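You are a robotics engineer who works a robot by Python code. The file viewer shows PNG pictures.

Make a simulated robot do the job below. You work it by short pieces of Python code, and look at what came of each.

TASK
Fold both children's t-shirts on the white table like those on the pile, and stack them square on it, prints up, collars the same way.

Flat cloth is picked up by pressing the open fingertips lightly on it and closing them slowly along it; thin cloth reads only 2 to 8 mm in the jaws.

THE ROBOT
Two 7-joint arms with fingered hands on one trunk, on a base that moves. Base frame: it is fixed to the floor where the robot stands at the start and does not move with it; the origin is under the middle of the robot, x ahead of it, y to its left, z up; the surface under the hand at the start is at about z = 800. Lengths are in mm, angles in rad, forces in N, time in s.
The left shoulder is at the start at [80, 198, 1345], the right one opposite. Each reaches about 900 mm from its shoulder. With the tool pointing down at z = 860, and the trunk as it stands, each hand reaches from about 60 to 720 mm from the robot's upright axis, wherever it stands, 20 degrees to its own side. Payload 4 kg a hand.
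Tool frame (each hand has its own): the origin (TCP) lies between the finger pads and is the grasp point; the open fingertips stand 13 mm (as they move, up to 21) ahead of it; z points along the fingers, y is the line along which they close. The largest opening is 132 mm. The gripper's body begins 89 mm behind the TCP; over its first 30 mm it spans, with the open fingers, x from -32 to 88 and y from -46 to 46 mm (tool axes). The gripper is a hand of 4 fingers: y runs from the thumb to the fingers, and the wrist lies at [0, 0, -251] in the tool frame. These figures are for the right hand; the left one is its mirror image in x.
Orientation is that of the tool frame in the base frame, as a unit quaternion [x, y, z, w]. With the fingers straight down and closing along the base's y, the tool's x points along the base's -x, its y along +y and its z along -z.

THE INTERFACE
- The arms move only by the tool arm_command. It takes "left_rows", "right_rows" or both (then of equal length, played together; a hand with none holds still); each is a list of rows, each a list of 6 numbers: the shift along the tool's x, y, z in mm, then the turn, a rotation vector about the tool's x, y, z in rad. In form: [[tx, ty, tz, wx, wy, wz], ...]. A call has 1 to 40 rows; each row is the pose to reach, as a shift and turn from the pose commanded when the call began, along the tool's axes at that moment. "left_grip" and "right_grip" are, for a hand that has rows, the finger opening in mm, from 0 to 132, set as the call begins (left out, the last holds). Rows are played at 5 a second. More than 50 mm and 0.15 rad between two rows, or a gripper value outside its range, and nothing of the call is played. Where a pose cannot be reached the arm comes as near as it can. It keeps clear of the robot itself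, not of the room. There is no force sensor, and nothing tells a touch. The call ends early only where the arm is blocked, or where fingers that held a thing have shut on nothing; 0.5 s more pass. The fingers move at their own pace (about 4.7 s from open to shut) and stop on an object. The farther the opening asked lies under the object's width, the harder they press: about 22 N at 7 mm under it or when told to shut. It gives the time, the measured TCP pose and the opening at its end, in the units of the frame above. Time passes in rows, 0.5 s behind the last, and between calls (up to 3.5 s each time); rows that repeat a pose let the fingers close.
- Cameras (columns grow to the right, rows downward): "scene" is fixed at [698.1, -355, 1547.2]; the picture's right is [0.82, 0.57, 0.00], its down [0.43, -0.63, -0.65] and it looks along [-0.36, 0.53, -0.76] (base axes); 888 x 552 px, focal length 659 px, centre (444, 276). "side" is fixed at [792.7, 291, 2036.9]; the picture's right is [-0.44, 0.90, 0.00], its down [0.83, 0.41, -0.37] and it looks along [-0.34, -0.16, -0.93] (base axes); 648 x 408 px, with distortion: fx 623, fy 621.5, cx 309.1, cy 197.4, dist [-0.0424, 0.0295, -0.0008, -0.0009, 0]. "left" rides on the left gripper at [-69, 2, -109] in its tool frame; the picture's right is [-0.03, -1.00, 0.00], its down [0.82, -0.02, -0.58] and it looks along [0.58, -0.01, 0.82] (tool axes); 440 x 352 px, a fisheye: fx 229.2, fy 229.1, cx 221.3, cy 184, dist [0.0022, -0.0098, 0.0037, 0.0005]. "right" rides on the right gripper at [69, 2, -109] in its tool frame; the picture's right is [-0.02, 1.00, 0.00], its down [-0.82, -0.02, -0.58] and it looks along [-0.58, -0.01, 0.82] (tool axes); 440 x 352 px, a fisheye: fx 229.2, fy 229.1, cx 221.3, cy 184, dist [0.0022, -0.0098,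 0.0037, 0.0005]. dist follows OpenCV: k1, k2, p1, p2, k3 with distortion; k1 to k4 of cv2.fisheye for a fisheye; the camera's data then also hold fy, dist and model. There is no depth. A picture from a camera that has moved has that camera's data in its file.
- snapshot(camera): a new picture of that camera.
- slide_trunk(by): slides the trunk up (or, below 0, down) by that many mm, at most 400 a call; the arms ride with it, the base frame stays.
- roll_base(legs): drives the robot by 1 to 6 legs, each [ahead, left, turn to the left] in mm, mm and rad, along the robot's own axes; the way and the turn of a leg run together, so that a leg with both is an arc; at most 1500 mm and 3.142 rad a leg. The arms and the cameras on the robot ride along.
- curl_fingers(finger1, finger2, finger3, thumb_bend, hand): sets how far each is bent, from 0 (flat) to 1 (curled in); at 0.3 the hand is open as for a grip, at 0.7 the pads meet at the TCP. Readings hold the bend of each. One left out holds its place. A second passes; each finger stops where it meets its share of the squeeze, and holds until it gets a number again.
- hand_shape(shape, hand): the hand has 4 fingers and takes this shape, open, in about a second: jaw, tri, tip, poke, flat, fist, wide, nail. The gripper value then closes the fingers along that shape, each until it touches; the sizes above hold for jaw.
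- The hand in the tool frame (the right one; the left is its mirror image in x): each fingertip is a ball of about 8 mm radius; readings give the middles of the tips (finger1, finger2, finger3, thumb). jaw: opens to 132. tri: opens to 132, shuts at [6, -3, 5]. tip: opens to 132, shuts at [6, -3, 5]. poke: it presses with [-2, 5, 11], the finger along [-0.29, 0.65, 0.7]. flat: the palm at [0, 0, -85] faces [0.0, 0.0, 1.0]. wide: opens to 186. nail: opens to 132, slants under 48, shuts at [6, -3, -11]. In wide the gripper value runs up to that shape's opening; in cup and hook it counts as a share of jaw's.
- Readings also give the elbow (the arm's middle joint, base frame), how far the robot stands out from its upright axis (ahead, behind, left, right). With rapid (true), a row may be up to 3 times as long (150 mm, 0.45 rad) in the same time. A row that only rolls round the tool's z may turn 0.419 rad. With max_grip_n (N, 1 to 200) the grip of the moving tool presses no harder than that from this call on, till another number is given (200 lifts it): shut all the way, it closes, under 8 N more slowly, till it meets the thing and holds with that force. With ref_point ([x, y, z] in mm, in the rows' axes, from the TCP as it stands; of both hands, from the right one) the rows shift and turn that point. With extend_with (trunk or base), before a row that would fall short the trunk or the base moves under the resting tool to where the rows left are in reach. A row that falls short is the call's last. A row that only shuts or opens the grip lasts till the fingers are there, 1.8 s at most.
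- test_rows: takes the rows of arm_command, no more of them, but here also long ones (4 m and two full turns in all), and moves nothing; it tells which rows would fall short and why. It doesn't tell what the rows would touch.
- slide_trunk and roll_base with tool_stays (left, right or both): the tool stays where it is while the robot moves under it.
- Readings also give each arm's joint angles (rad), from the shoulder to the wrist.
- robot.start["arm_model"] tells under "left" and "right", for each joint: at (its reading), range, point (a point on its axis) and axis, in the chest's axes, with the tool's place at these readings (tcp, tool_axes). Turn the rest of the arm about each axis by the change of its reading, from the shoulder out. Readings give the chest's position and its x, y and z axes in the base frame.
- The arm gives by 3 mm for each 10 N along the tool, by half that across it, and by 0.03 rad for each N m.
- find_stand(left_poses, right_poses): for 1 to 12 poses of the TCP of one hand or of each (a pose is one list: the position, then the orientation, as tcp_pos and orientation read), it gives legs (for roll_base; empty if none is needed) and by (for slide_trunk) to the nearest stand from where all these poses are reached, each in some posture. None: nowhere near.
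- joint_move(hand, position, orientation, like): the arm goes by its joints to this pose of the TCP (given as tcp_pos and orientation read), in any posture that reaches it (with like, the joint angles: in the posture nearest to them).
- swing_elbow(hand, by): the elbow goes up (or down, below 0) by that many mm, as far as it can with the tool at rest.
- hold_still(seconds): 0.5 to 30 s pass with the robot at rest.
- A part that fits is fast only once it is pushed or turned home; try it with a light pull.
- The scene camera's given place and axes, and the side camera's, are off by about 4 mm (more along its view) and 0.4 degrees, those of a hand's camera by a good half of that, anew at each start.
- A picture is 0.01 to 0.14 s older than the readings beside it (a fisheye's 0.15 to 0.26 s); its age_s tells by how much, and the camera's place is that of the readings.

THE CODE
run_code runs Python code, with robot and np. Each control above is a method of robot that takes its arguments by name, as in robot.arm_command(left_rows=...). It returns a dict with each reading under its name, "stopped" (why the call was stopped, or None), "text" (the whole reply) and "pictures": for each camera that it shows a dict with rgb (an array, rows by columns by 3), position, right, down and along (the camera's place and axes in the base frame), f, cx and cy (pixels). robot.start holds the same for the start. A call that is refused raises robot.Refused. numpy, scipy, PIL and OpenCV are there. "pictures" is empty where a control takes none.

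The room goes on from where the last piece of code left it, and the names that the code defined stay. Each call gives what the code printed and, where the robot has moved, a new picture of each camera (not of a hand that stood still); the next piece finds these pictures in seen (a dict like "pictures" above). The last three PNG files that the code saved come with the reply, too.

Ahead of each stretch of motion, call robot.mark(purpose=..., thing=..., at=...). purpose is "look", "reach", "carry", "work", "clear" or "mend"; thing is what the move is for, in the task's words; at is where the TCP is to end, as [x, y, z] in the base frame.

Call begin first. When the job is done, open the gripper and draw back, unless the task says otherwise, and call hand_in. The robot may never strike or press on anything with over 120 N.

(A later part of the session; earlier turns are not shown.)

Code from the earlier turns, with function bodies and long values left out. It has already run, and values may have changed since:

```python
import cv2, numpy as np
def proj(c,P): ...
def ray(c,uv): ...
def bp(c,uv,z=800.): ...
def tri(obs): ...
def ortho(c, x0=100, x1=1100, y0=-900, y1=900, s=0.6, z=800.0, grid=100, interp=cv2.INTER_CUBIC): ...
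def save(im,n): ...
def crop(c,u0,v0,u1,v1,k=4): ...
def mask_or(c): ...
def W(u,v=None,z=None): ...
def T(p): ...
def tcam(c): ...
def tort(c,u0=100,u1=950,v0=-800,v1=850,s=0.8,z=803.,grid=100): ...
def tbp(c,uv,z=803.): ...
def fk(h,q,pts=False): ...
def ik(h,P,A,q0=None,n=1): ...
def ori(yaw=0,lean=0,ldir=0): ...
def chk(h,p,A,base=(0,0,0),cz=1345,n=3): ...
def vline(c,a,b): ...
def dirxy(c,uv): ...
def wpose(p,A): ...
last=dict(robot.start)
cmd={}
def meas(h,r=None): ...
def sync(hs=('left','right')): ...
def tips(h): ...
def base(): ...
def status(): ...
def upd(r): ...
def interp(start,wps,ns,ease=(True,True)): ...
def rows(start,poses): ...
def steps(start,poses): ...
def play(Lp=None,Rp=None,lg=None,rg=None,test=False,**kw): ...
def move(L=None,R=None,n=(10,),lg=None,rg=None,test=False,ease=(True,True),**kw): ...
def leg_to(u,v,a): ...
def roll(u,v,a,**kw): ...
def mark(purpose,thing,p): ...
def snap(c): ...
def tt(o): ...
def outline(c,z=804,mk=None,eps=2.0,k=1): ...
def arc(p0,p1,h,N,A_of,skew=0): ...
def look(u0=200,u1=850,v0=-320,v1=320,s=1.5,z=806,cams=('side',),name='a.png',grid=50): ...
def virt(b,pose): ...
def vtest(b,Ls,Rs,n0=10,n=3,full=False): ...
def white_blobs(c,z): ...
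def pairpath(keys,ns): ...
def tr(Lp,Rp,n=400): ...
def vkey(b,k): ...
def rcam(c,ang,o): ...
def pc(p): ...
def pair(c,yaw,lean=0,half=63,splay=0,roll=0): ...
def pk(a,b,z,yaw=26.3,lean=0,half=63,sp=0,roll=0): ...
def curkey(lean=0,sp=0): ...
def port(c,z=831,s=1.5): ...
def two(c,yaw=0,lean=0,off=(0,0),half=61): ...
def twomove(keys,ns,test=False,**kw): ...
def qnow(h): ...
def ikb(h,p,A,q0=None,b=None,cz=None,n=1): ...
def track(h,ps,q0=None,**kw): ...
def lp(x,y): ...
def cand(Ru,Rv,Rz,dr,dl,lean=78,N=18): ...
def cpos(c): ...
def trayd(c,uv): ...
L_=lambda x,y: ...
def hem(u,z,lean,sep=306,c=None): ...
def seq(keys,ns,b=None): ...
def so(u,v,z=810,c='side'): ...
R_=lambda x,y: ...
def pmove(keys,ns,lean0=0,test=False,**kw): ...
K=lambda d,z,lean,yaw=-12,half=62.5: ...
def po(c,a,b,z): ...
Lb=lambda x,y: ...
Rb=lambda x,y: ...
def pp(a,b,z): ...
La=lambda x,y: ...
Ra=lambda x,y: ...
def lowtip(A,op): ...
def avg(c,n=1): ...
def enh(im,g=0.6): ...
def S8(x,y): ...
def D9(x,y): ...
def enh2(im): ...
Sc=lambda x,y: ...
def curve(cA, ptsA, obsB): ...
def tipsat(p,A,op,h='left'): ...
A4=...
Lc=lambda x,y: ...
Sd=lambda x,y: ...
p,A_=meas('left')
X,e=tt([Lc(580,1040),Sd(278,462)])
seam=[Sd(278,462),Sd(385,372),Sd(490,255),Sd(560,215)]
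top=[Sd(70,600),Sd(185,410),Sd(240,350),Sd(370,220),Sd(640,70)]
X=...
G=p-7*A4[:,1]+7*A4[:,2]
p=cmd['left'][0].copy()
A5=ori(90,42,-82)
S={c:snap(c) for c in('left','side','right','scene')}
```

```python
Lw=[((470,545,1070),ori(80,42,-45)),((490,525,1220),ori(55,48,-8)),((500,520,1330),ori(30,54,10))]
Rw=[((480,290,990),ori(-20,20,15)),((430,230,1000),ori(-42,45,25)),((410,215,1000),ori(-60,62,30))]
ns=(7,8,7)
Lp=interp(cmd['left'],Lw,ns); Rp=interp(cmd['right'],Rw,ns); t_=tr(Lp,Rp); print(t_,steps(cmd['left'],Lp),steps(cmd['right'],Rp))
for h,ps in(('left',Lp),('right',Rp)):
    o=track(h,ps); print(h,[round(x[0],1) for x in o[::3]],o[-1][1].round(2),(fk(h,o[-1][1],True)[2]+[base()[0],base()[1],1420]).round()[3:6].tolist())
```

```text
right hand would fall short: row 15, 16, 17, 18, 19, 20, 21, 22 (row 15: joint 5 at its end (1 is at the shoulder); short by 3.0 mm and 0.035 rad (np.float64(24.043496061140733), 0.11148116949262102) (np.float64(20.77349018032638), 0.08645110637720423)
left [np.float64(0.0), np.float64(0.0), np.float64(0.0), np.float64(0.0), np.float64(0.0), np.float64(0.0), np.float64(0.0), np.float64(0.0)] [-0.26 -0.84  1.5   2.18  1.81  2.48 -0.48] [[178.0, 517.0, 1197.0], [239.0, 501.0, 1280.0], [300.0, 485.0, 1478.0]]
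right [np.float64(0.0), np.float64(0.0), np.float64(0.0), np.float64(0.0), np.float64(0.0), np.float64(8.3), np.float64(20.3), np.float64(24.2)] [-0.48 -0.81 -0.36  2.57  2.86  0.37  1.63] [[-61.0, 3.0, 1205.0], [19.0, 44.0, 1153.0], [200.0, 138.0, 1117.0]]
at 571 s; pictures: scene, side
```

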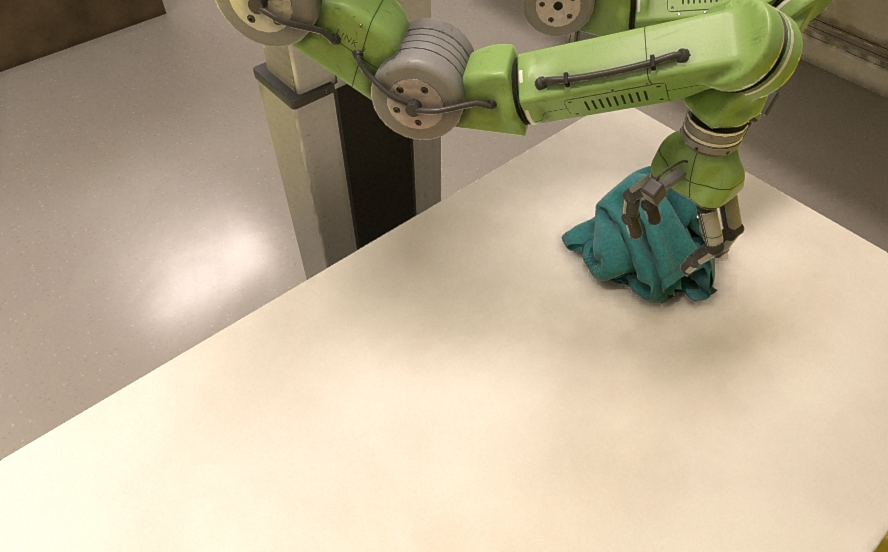

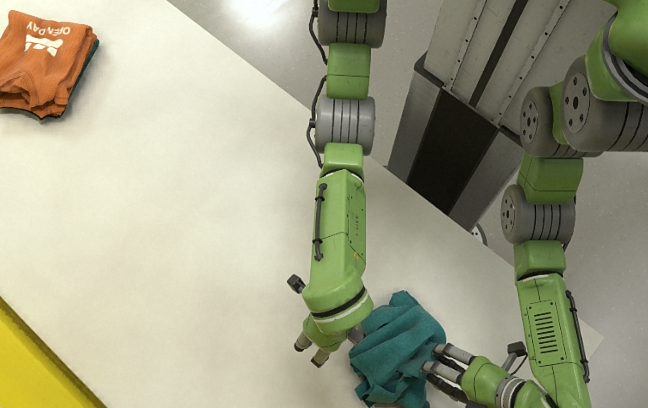

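```python
for tgt,d,lean in(((480,290,950),45,60),((490,290,950),60,60),((500,290,950),75,60),((470,330,930),35,62),((500,290,950),90,55)):
    A=ori(d-90,lean,d)
    Rp=interp(cmd['right'],[(tgt,A)],(22,)); o=track('right',Rp)
    print(tgt,d,lean,round(max(x[0] for x in o),1),o[-1][1].round(2),(fk('right',o[-1][1],True)[2]+[base()[0],base()[1],1420]).round()[3:6].tolist(),robot.test_rows(right_rows=rows(cmd['right'],Rp))['text'][:60])
```

```text
(480, 290, 950) 45 60 50.1 [-0.6  -0.53 -0.21  2.27  2.86  0.58  1.45] [[31.0, 27.0, 1126.0], [111.0, 82.0, 1086.0], [281.0, 199.0, 1078.0]] right hand would fall short: row 12, 13, 14, 15, 16, 17, 18,
(490, 290, 950) 60 60 91.7 [-0.62 -0.47 -0.21  2.31  2.86  0.78  1.2 ] [[46.0, 34.0, 1117.0], [127.0, 92.0, 1087.0], [295.0, 213.0, 1098.0]] right hand would fall short: row 12, 13, 14, 15, 16, 17, 18,
(500, 290, 950) 75 60 93.8 [ 0.1   0.14 -0.21  2.02  2.86  2.64 -0.75] [[218.0, 119.0, 1084.0], [321.0, 108.0, 1086.0], [513.0, 89.0, 1163.0]] right hand would fall short: row 11, 12, 13, 14, 15, 16, 17,
(470, 330, 930) 35 62 16.7 [-0.65 -0.36 -0.45  2.26  2.86  0.42  1.65] [[47.0, 28.0, 1122.0], [120.0, 84.0, 1074.0], [283.0, 210.0, 1047.0]] right hand would fall short: row 13, 14, 15, 16, 17, 18, 19,
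(500, 290, 950) 90 55 55.6 [ 0.09  0.2  -0.21  1.86  2.86  2.7  -1.01] [[240.0, 117.0, 1088.0], [343.0, 108.0, 1080.0], [541.0, 90.0, 1137.0]] right hand would fall short: row 12, 13, 14, 15, 16, 17, 18,
at 571 s; pictures: scene, side
```

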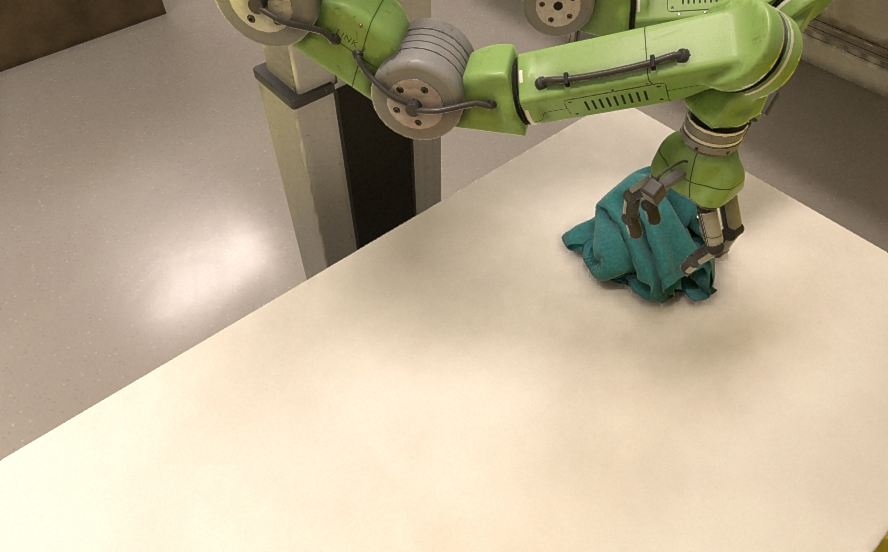

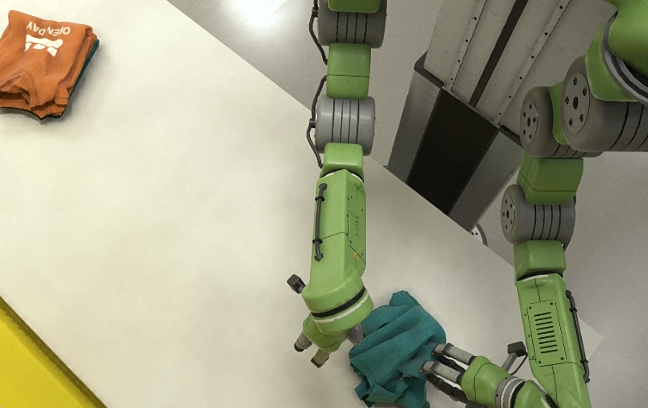

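```python
Rw=[((470,320,990),ori(-10,18,10)),((440,300,985),ori(-25,40,12)),((435,300,980),ori(-30,48,14))]
Rp=interp(cmd['right'],Rw,ns); t_=tr(Lp,Rp); print(t_,steps(cmd['left'],Lp),steps(cmd['right'],Rp))
if 'short' not in t_:
    mark('work','teal t-shirt, lift it by its hem corner',Lw[-1][0])
    play(Lp,Rp,rg=34); status()
S={c:snap(c) for c in('left','side','right','scene')}
save(enh(crop(S['scene'],520,0,888,340,3)),'a.png'); save(enh(np.hstack([crop(S['left'],0,0,440,352,2),crop(S['right'],0,0,440,352,2)])),'b.png')
```

```text
every row is in reach (np.float64(24.043496061140733), 0.11148116949262102) (np.float64(18.102294731526356), 0.06690148778160655)
t 576.6 stopped None base [ 9.22440e+01  3.21181e+02 -1.00000e-03] chest z 1421.8
left [ 499.3  520.6 1329.6] err [-0.7  0.6 -0.4] 0.006 grip 0.0 tipz [1313.  1323.8 1334.6 1323.3] q [-0.24 -0.87  1.5   2.21  1.84  2.46 -0.47]
right [434.1 300.7 980.4] err [-0.9  0.7  0.4] 0.003 grip 33.0 tipz [954.1 973.  999.1 981.2] q [-1.04 -0.74  0.3   2.19  2.14  1.37  1.25]
at 577 s; pictures: scene, right, left, side, a.png, b.png
```

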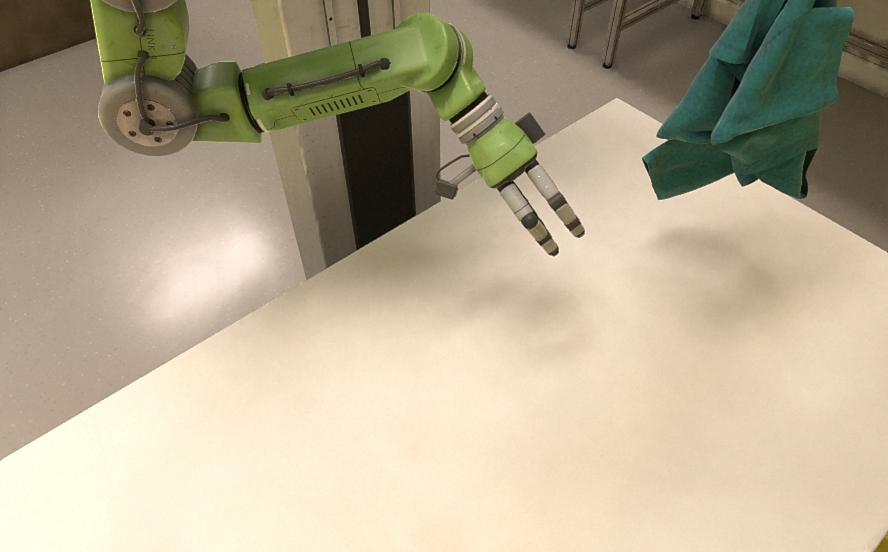

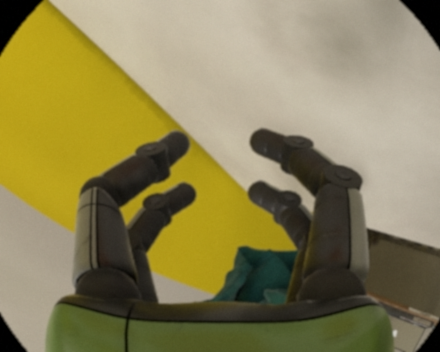

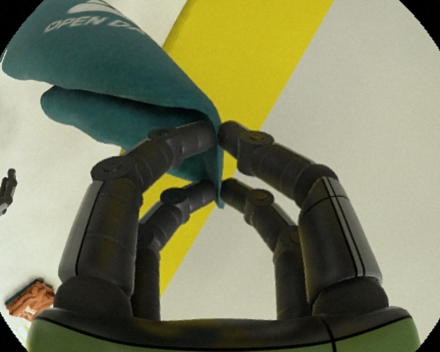

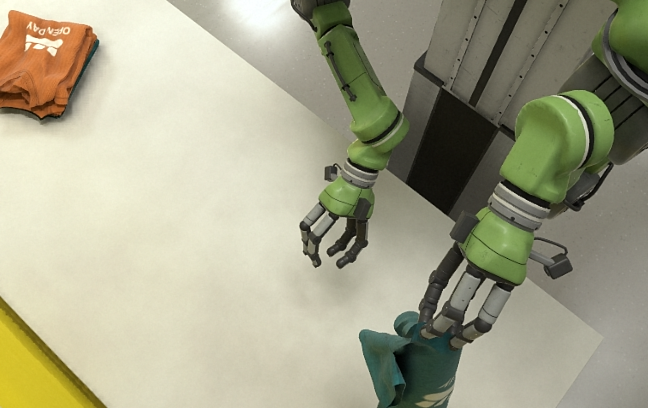

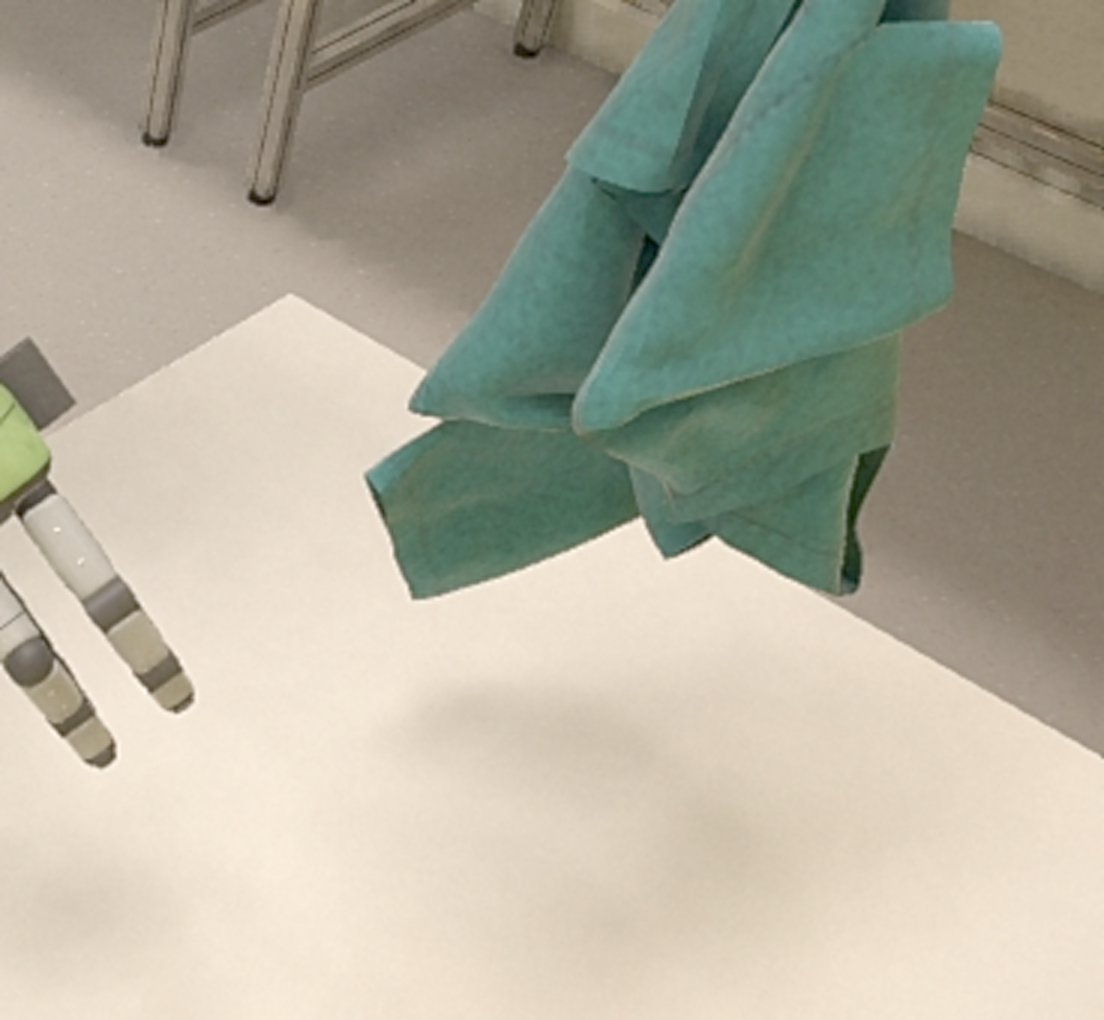

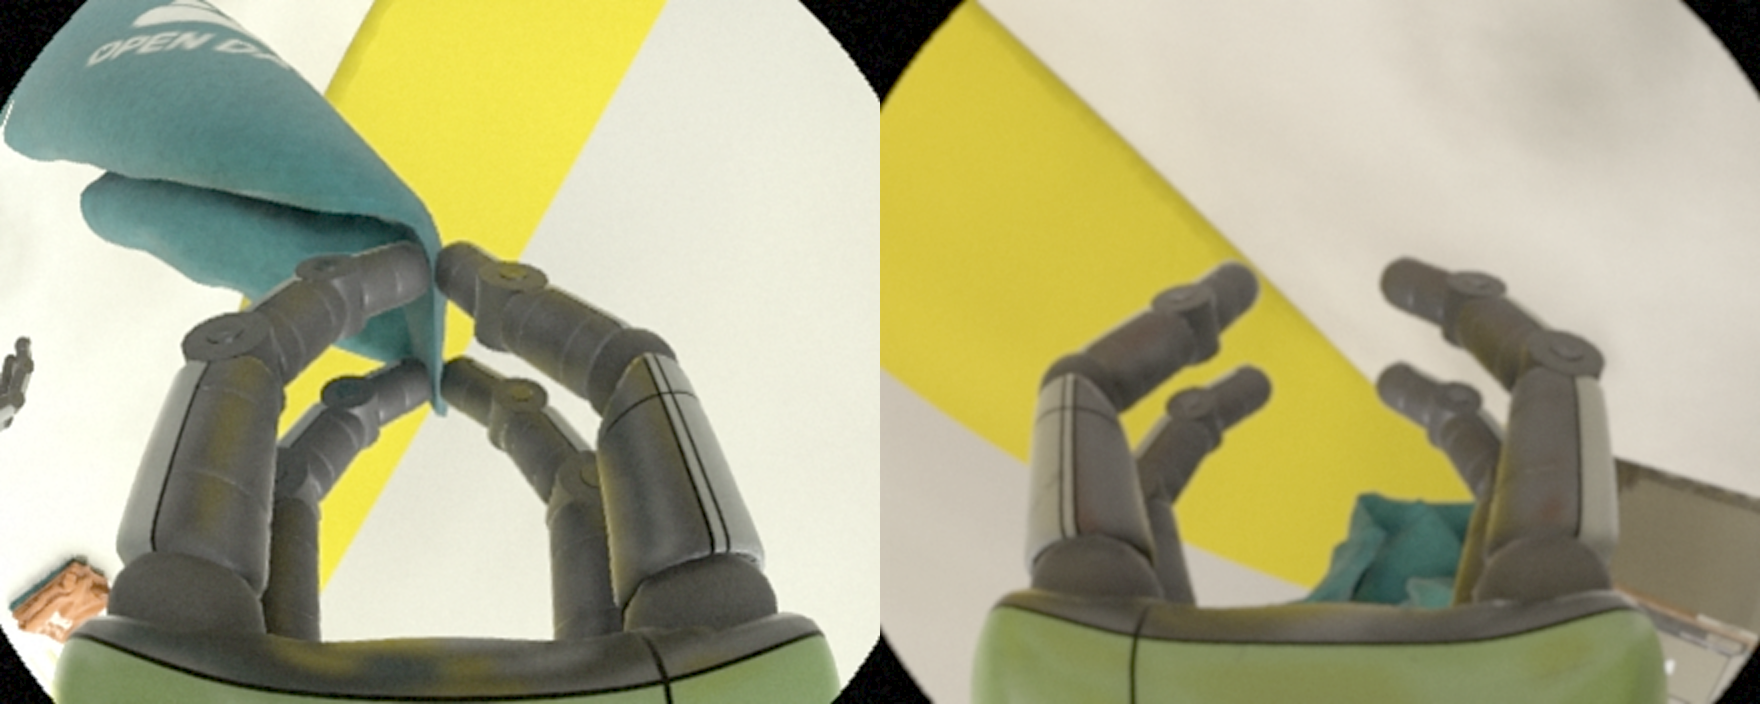

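```python
mark('carry','teal t-shirt to the free middle of the table',(500,280,1330))
roll(92,75,0); status()
S={c:snap(c) for c in('left','side','right','scene')}
save(enh(crop(S['scene'],400,0,888,400,3)),'a.png'); save(enh(crop(S['side'],130,170,380,408,5)),'b.png')
```

```text
t 579.4 stopped None base [ 9.7762e+01  6.9170e+01 -1.0000e-03] chest z 1421.8
left [ 498.2  273.  1330.1] err [0. 0. 0.] 0.0 grip 0.0 tipz [1313.6 1324.1 1334.9 1324. ] q [-0.24 -0.88  1.5   2.2   1.83  2.46 -0.47]
right [433.5  53.2 980.1] err [0. 0. 0.] 0.0 grip 33.0 tipz [953.8 972.7 998.8 980.9] q [-1.04 -0.74  0.3   2.19  2.13  1.38  1.24]
at 580 s; pictures: scene, right, left, side, a.png, b.png
```

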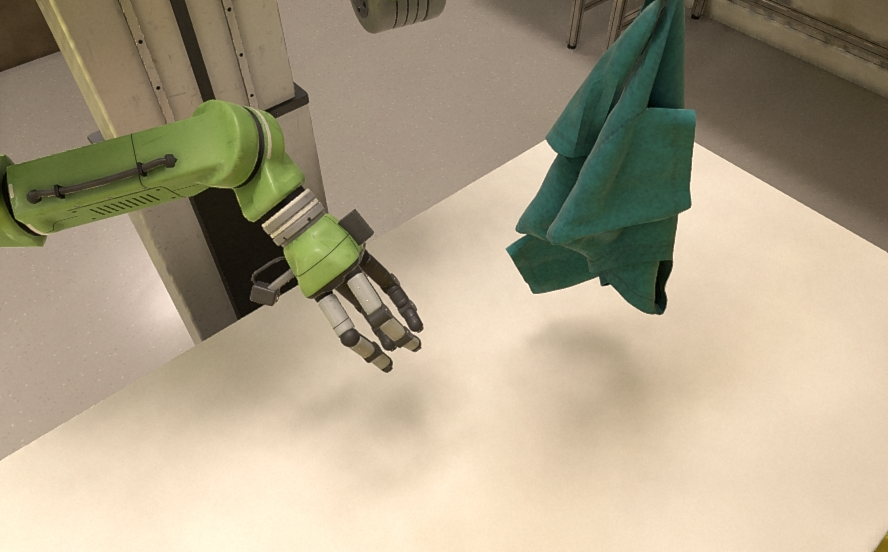

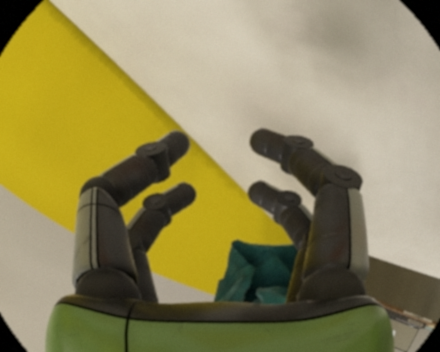

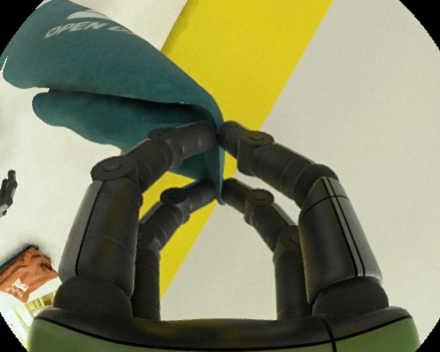

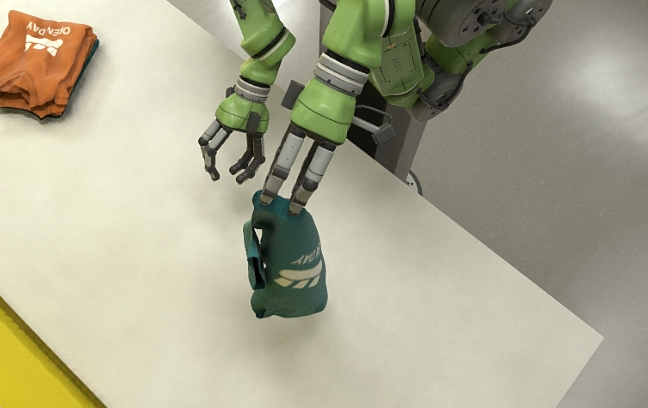

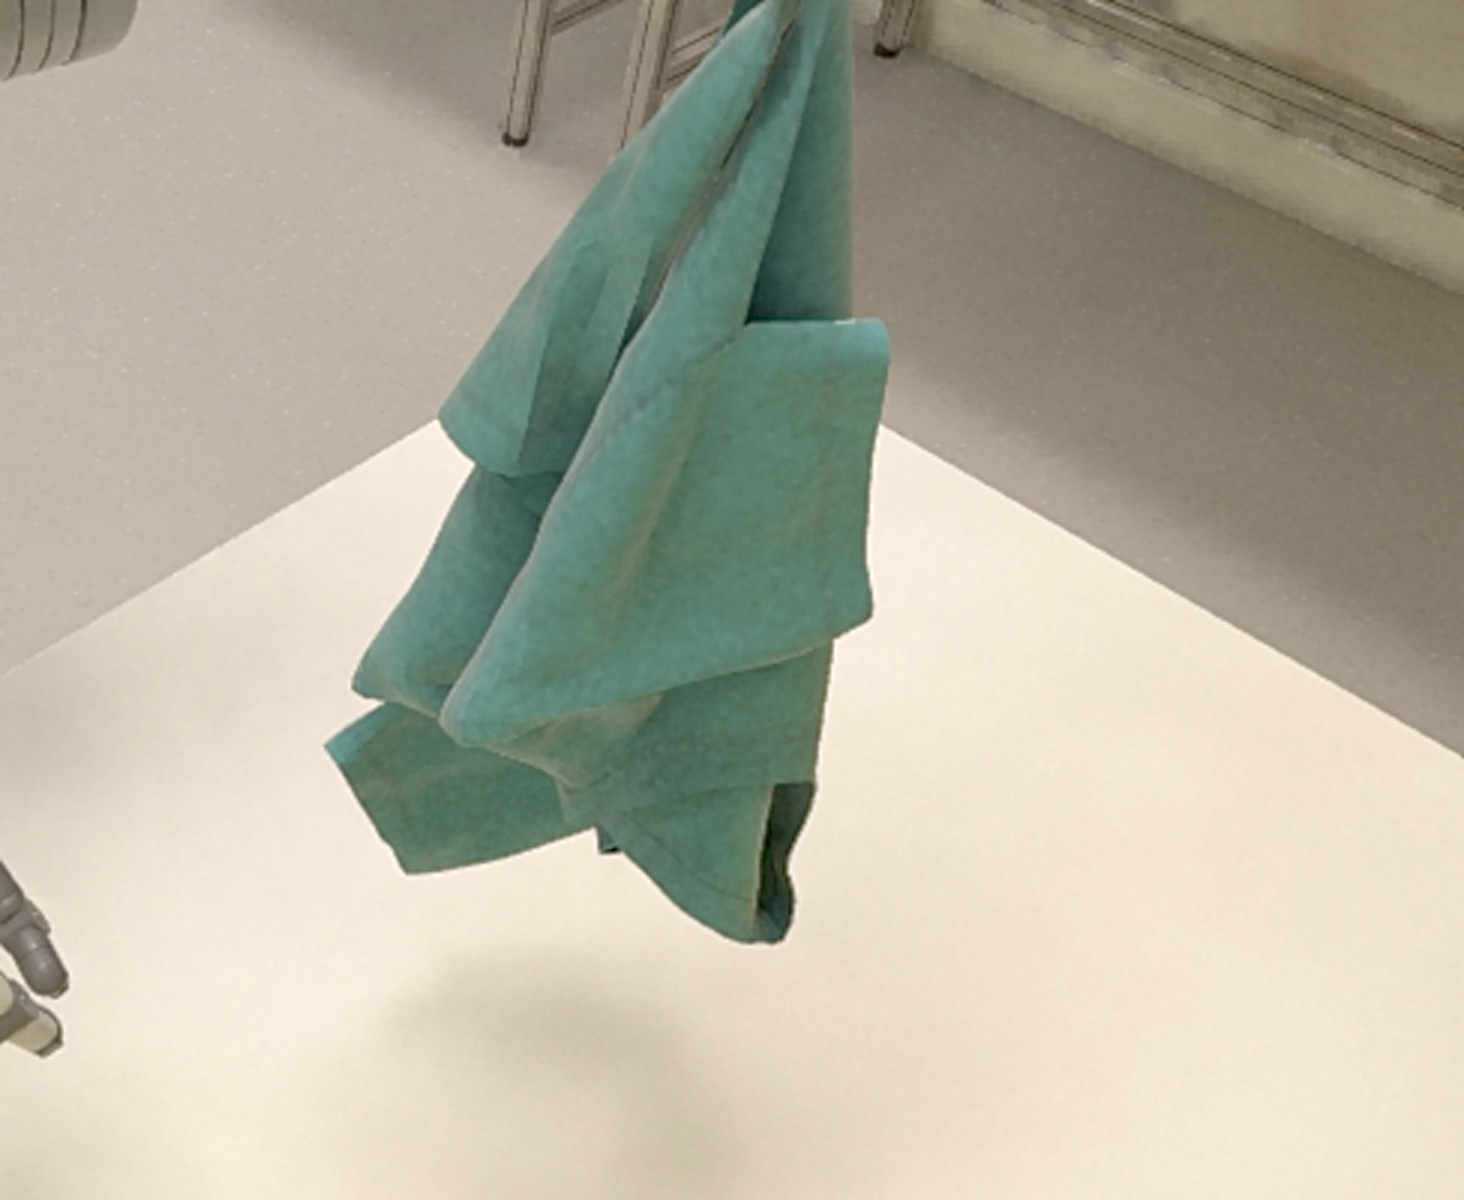

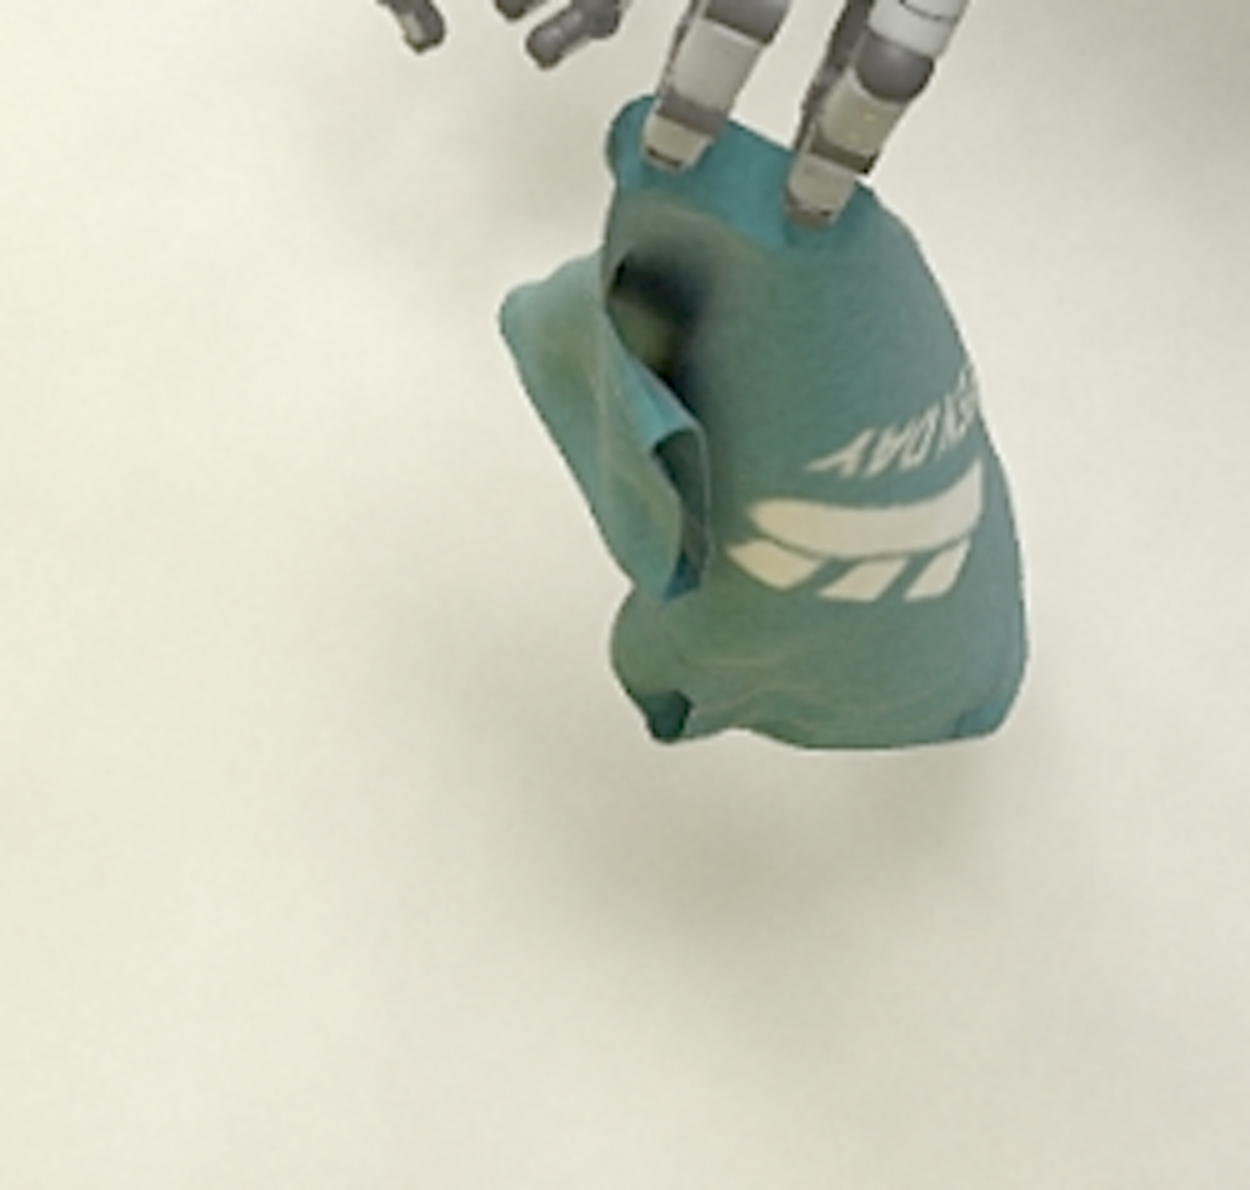

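```python
Sc=lambda x,y:(S['scene'],(400+(x+.5)/3-.5,(y+.5)/3-.5)); Sd=lambda x,y:(S['side'],(130+(x+.5)/5-.5,170+(y+.5)/5-.5))
for n_,a,b in(('d top',(885,325),(700,430)),('d top2',(885,325),(668,595)),('d bot',(870,610),(668,595)),('d tip',(445,720),(505,315)),('collar',(770,940),(665,740)),('collar2',(815,785),(665,740))):
    print(n_,tt([Sc(*a),Sd(*b)]))
# epipolar lines of scene features in the other cameras
cols=[(255,0,0),(255,255,0),(0,0,255),(255,0,255),(0,255,0),(255,128,0),(255,255,255)]
pts=[(440,415),(355,690),(325,745),(405,870),(445,720),(870,610),(885,325)]
ims=[]
for cam,(x0,y0,x1,y1,k) in(('side',(210,180,340,330,6)),('right',(190,220,320,320,9)),('left',(0,0,240,200,4))):
    im=enh(crop(S[cam],x0,y0,x1,y1,k)).copy()
    for c_,p_ in zip(cols,pts):
        for z in range(880,1300,20):
            X=bp(*Sc(*p_),z); 
            if abs(T(X)[1]-270)>170: continue
            uv=np.ravel(proj(S[cam],X)); q=(int((uv[0]-x0+.5)*k),int((uv[1]-y0+.5)*k)); cv2.circle(im,q,3,c_,-1)
            if z%40==0: cv2.putText(im,str(z),(q[0]+4,q[1]),0,0.4,c_,1)
    ims.append(im)
for im,n_ in zip(ims,'abc'): save(im,n_+'.png')
```

```text
d top (array([ 549.2,  288. , 1223.9]), [array([-6.3, -3.8]), array([-1.9,  4. ])])
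d top2 (array([ 565.9,  302.8, 1213.4]), [array([17.6,  9. ]), array([  4.7, -11. ])])
d bot (array([ 574.7,  291.8, 1131.6]), [array([-4.2, -2.5]), array([-1.4,  2.6])])
d tip (array([ 524.4,  181.2, 1107.3]), [array([10.3,  6.2]), array([ 2.4, -6.4])])
collar (array([588.7, 290.9, 976.7]), [array([-0.7, -0.5]), array([-0.2,  0.5])])
collar2 (array([ 587.4,  301.5, 1045.7]), [array([6.6, 3.8]), array([ 2.1, -4.1])])
Traceback (most recent call last):
  File "code206", line 13, in <module>
    if abs(T(X)[1]-270)>170: continue
           ~~~~^^^
IndexError: index 1 is out of bounds for axis 0 with size 1
at 580 s; pictures: none, as the robot has not moved
```

```python
ims=[]
for cam,(x0,y0,x1,y1,k) in(('side',(210,180,340,330,6)),('right',(190,220,320,320,9)),('left',(0,0,240,200,4))):
    im=enh(crop(S[cam],x0,y0,x1,y1,k)).copy()
    for c_,p_ in zip(cols,pts):
        for z in range(880,1300,20):
            X=np.ravel(bp(*Sc(*p_),z))
            if abs(T(X)[1]-290)>150: continue
            uv=np.ravel(proj(S[cam],X)); q=(int((uv[0]-x0+.5)*k),int((uv[1]-y0+.5)*k)); cv2.circle(im,q,3,c_,-1)
            if z%40==0: cv2.putText(im,str(z),(q[0]+4,q[1]),0,0.4,c_,1)
    ims.append(im)
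for im,n_ in zip(ims,'abc'): save(im,n_+'.png')
```

```text
at 580 s; pictures: a.png, b.png, c.png
```

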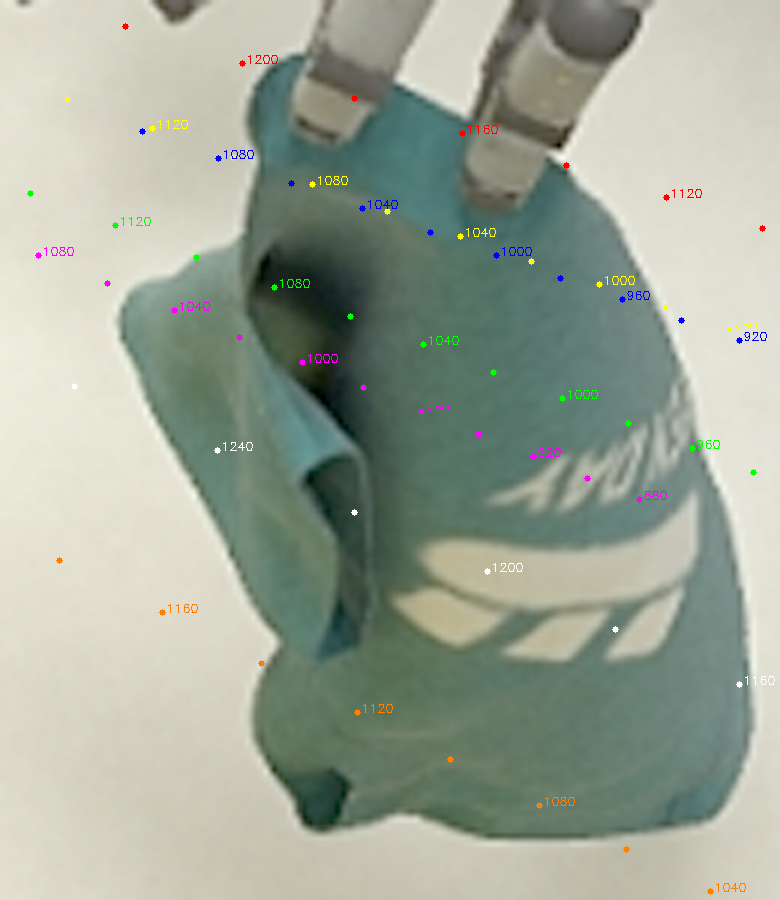

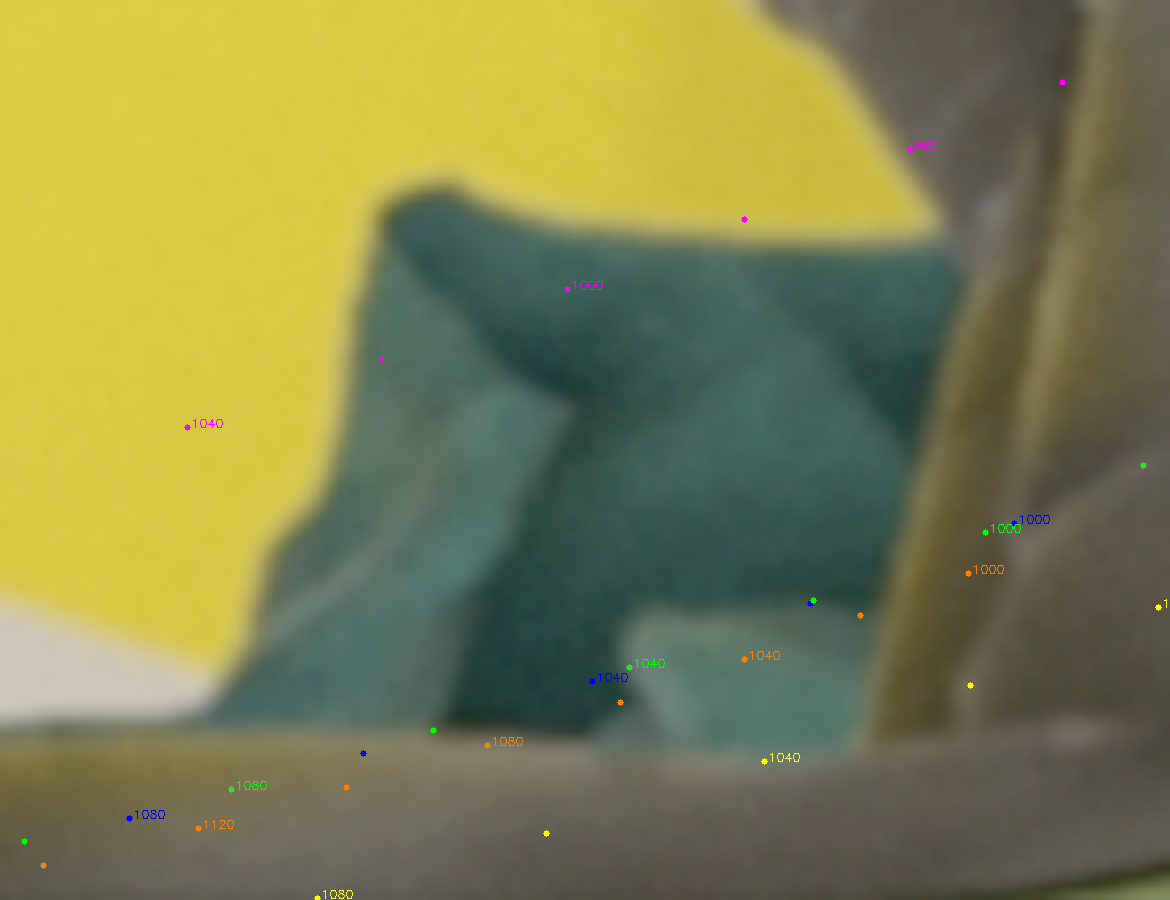

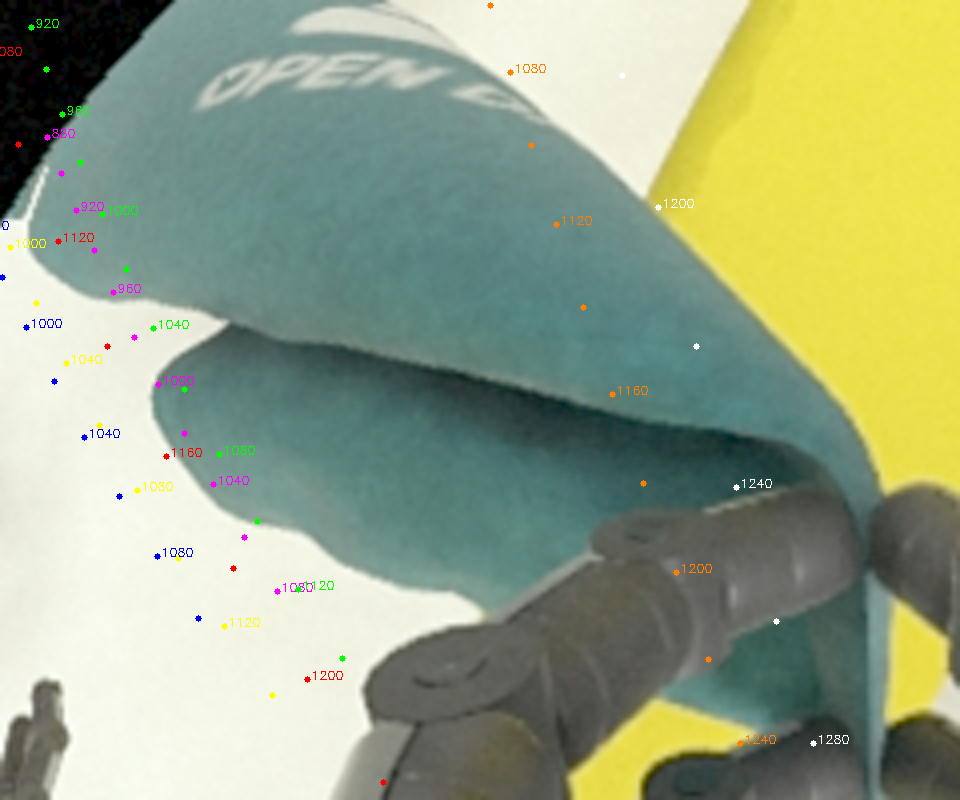

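```python
def sharp(im,s=6,a=2.0):
    x=im.astype(np.float32); g=cv2.GaussianBlur(x,(0,0),s*3); y=cv2.GaussianBlur(x,(0,0),s/4)
    return np.clip(128+(y-g)*a*2+(g-128)*0.6+25,0,255).astype(np.uint8)
def many(c,n=1):
    return snap(c)
save(sharp(crop(S['scene'],490,0,710,330,5),5,2.0),'a.png')
save(sharp(crop(S['side'],230,180,340,330,8),6,1.6),'b.png')
save(sharp(crop(S['left'],0,0,250,230,5),6,1.6),'c.png')
```

```text
at 580 s; pictures: a.png, b.png, c.png
```

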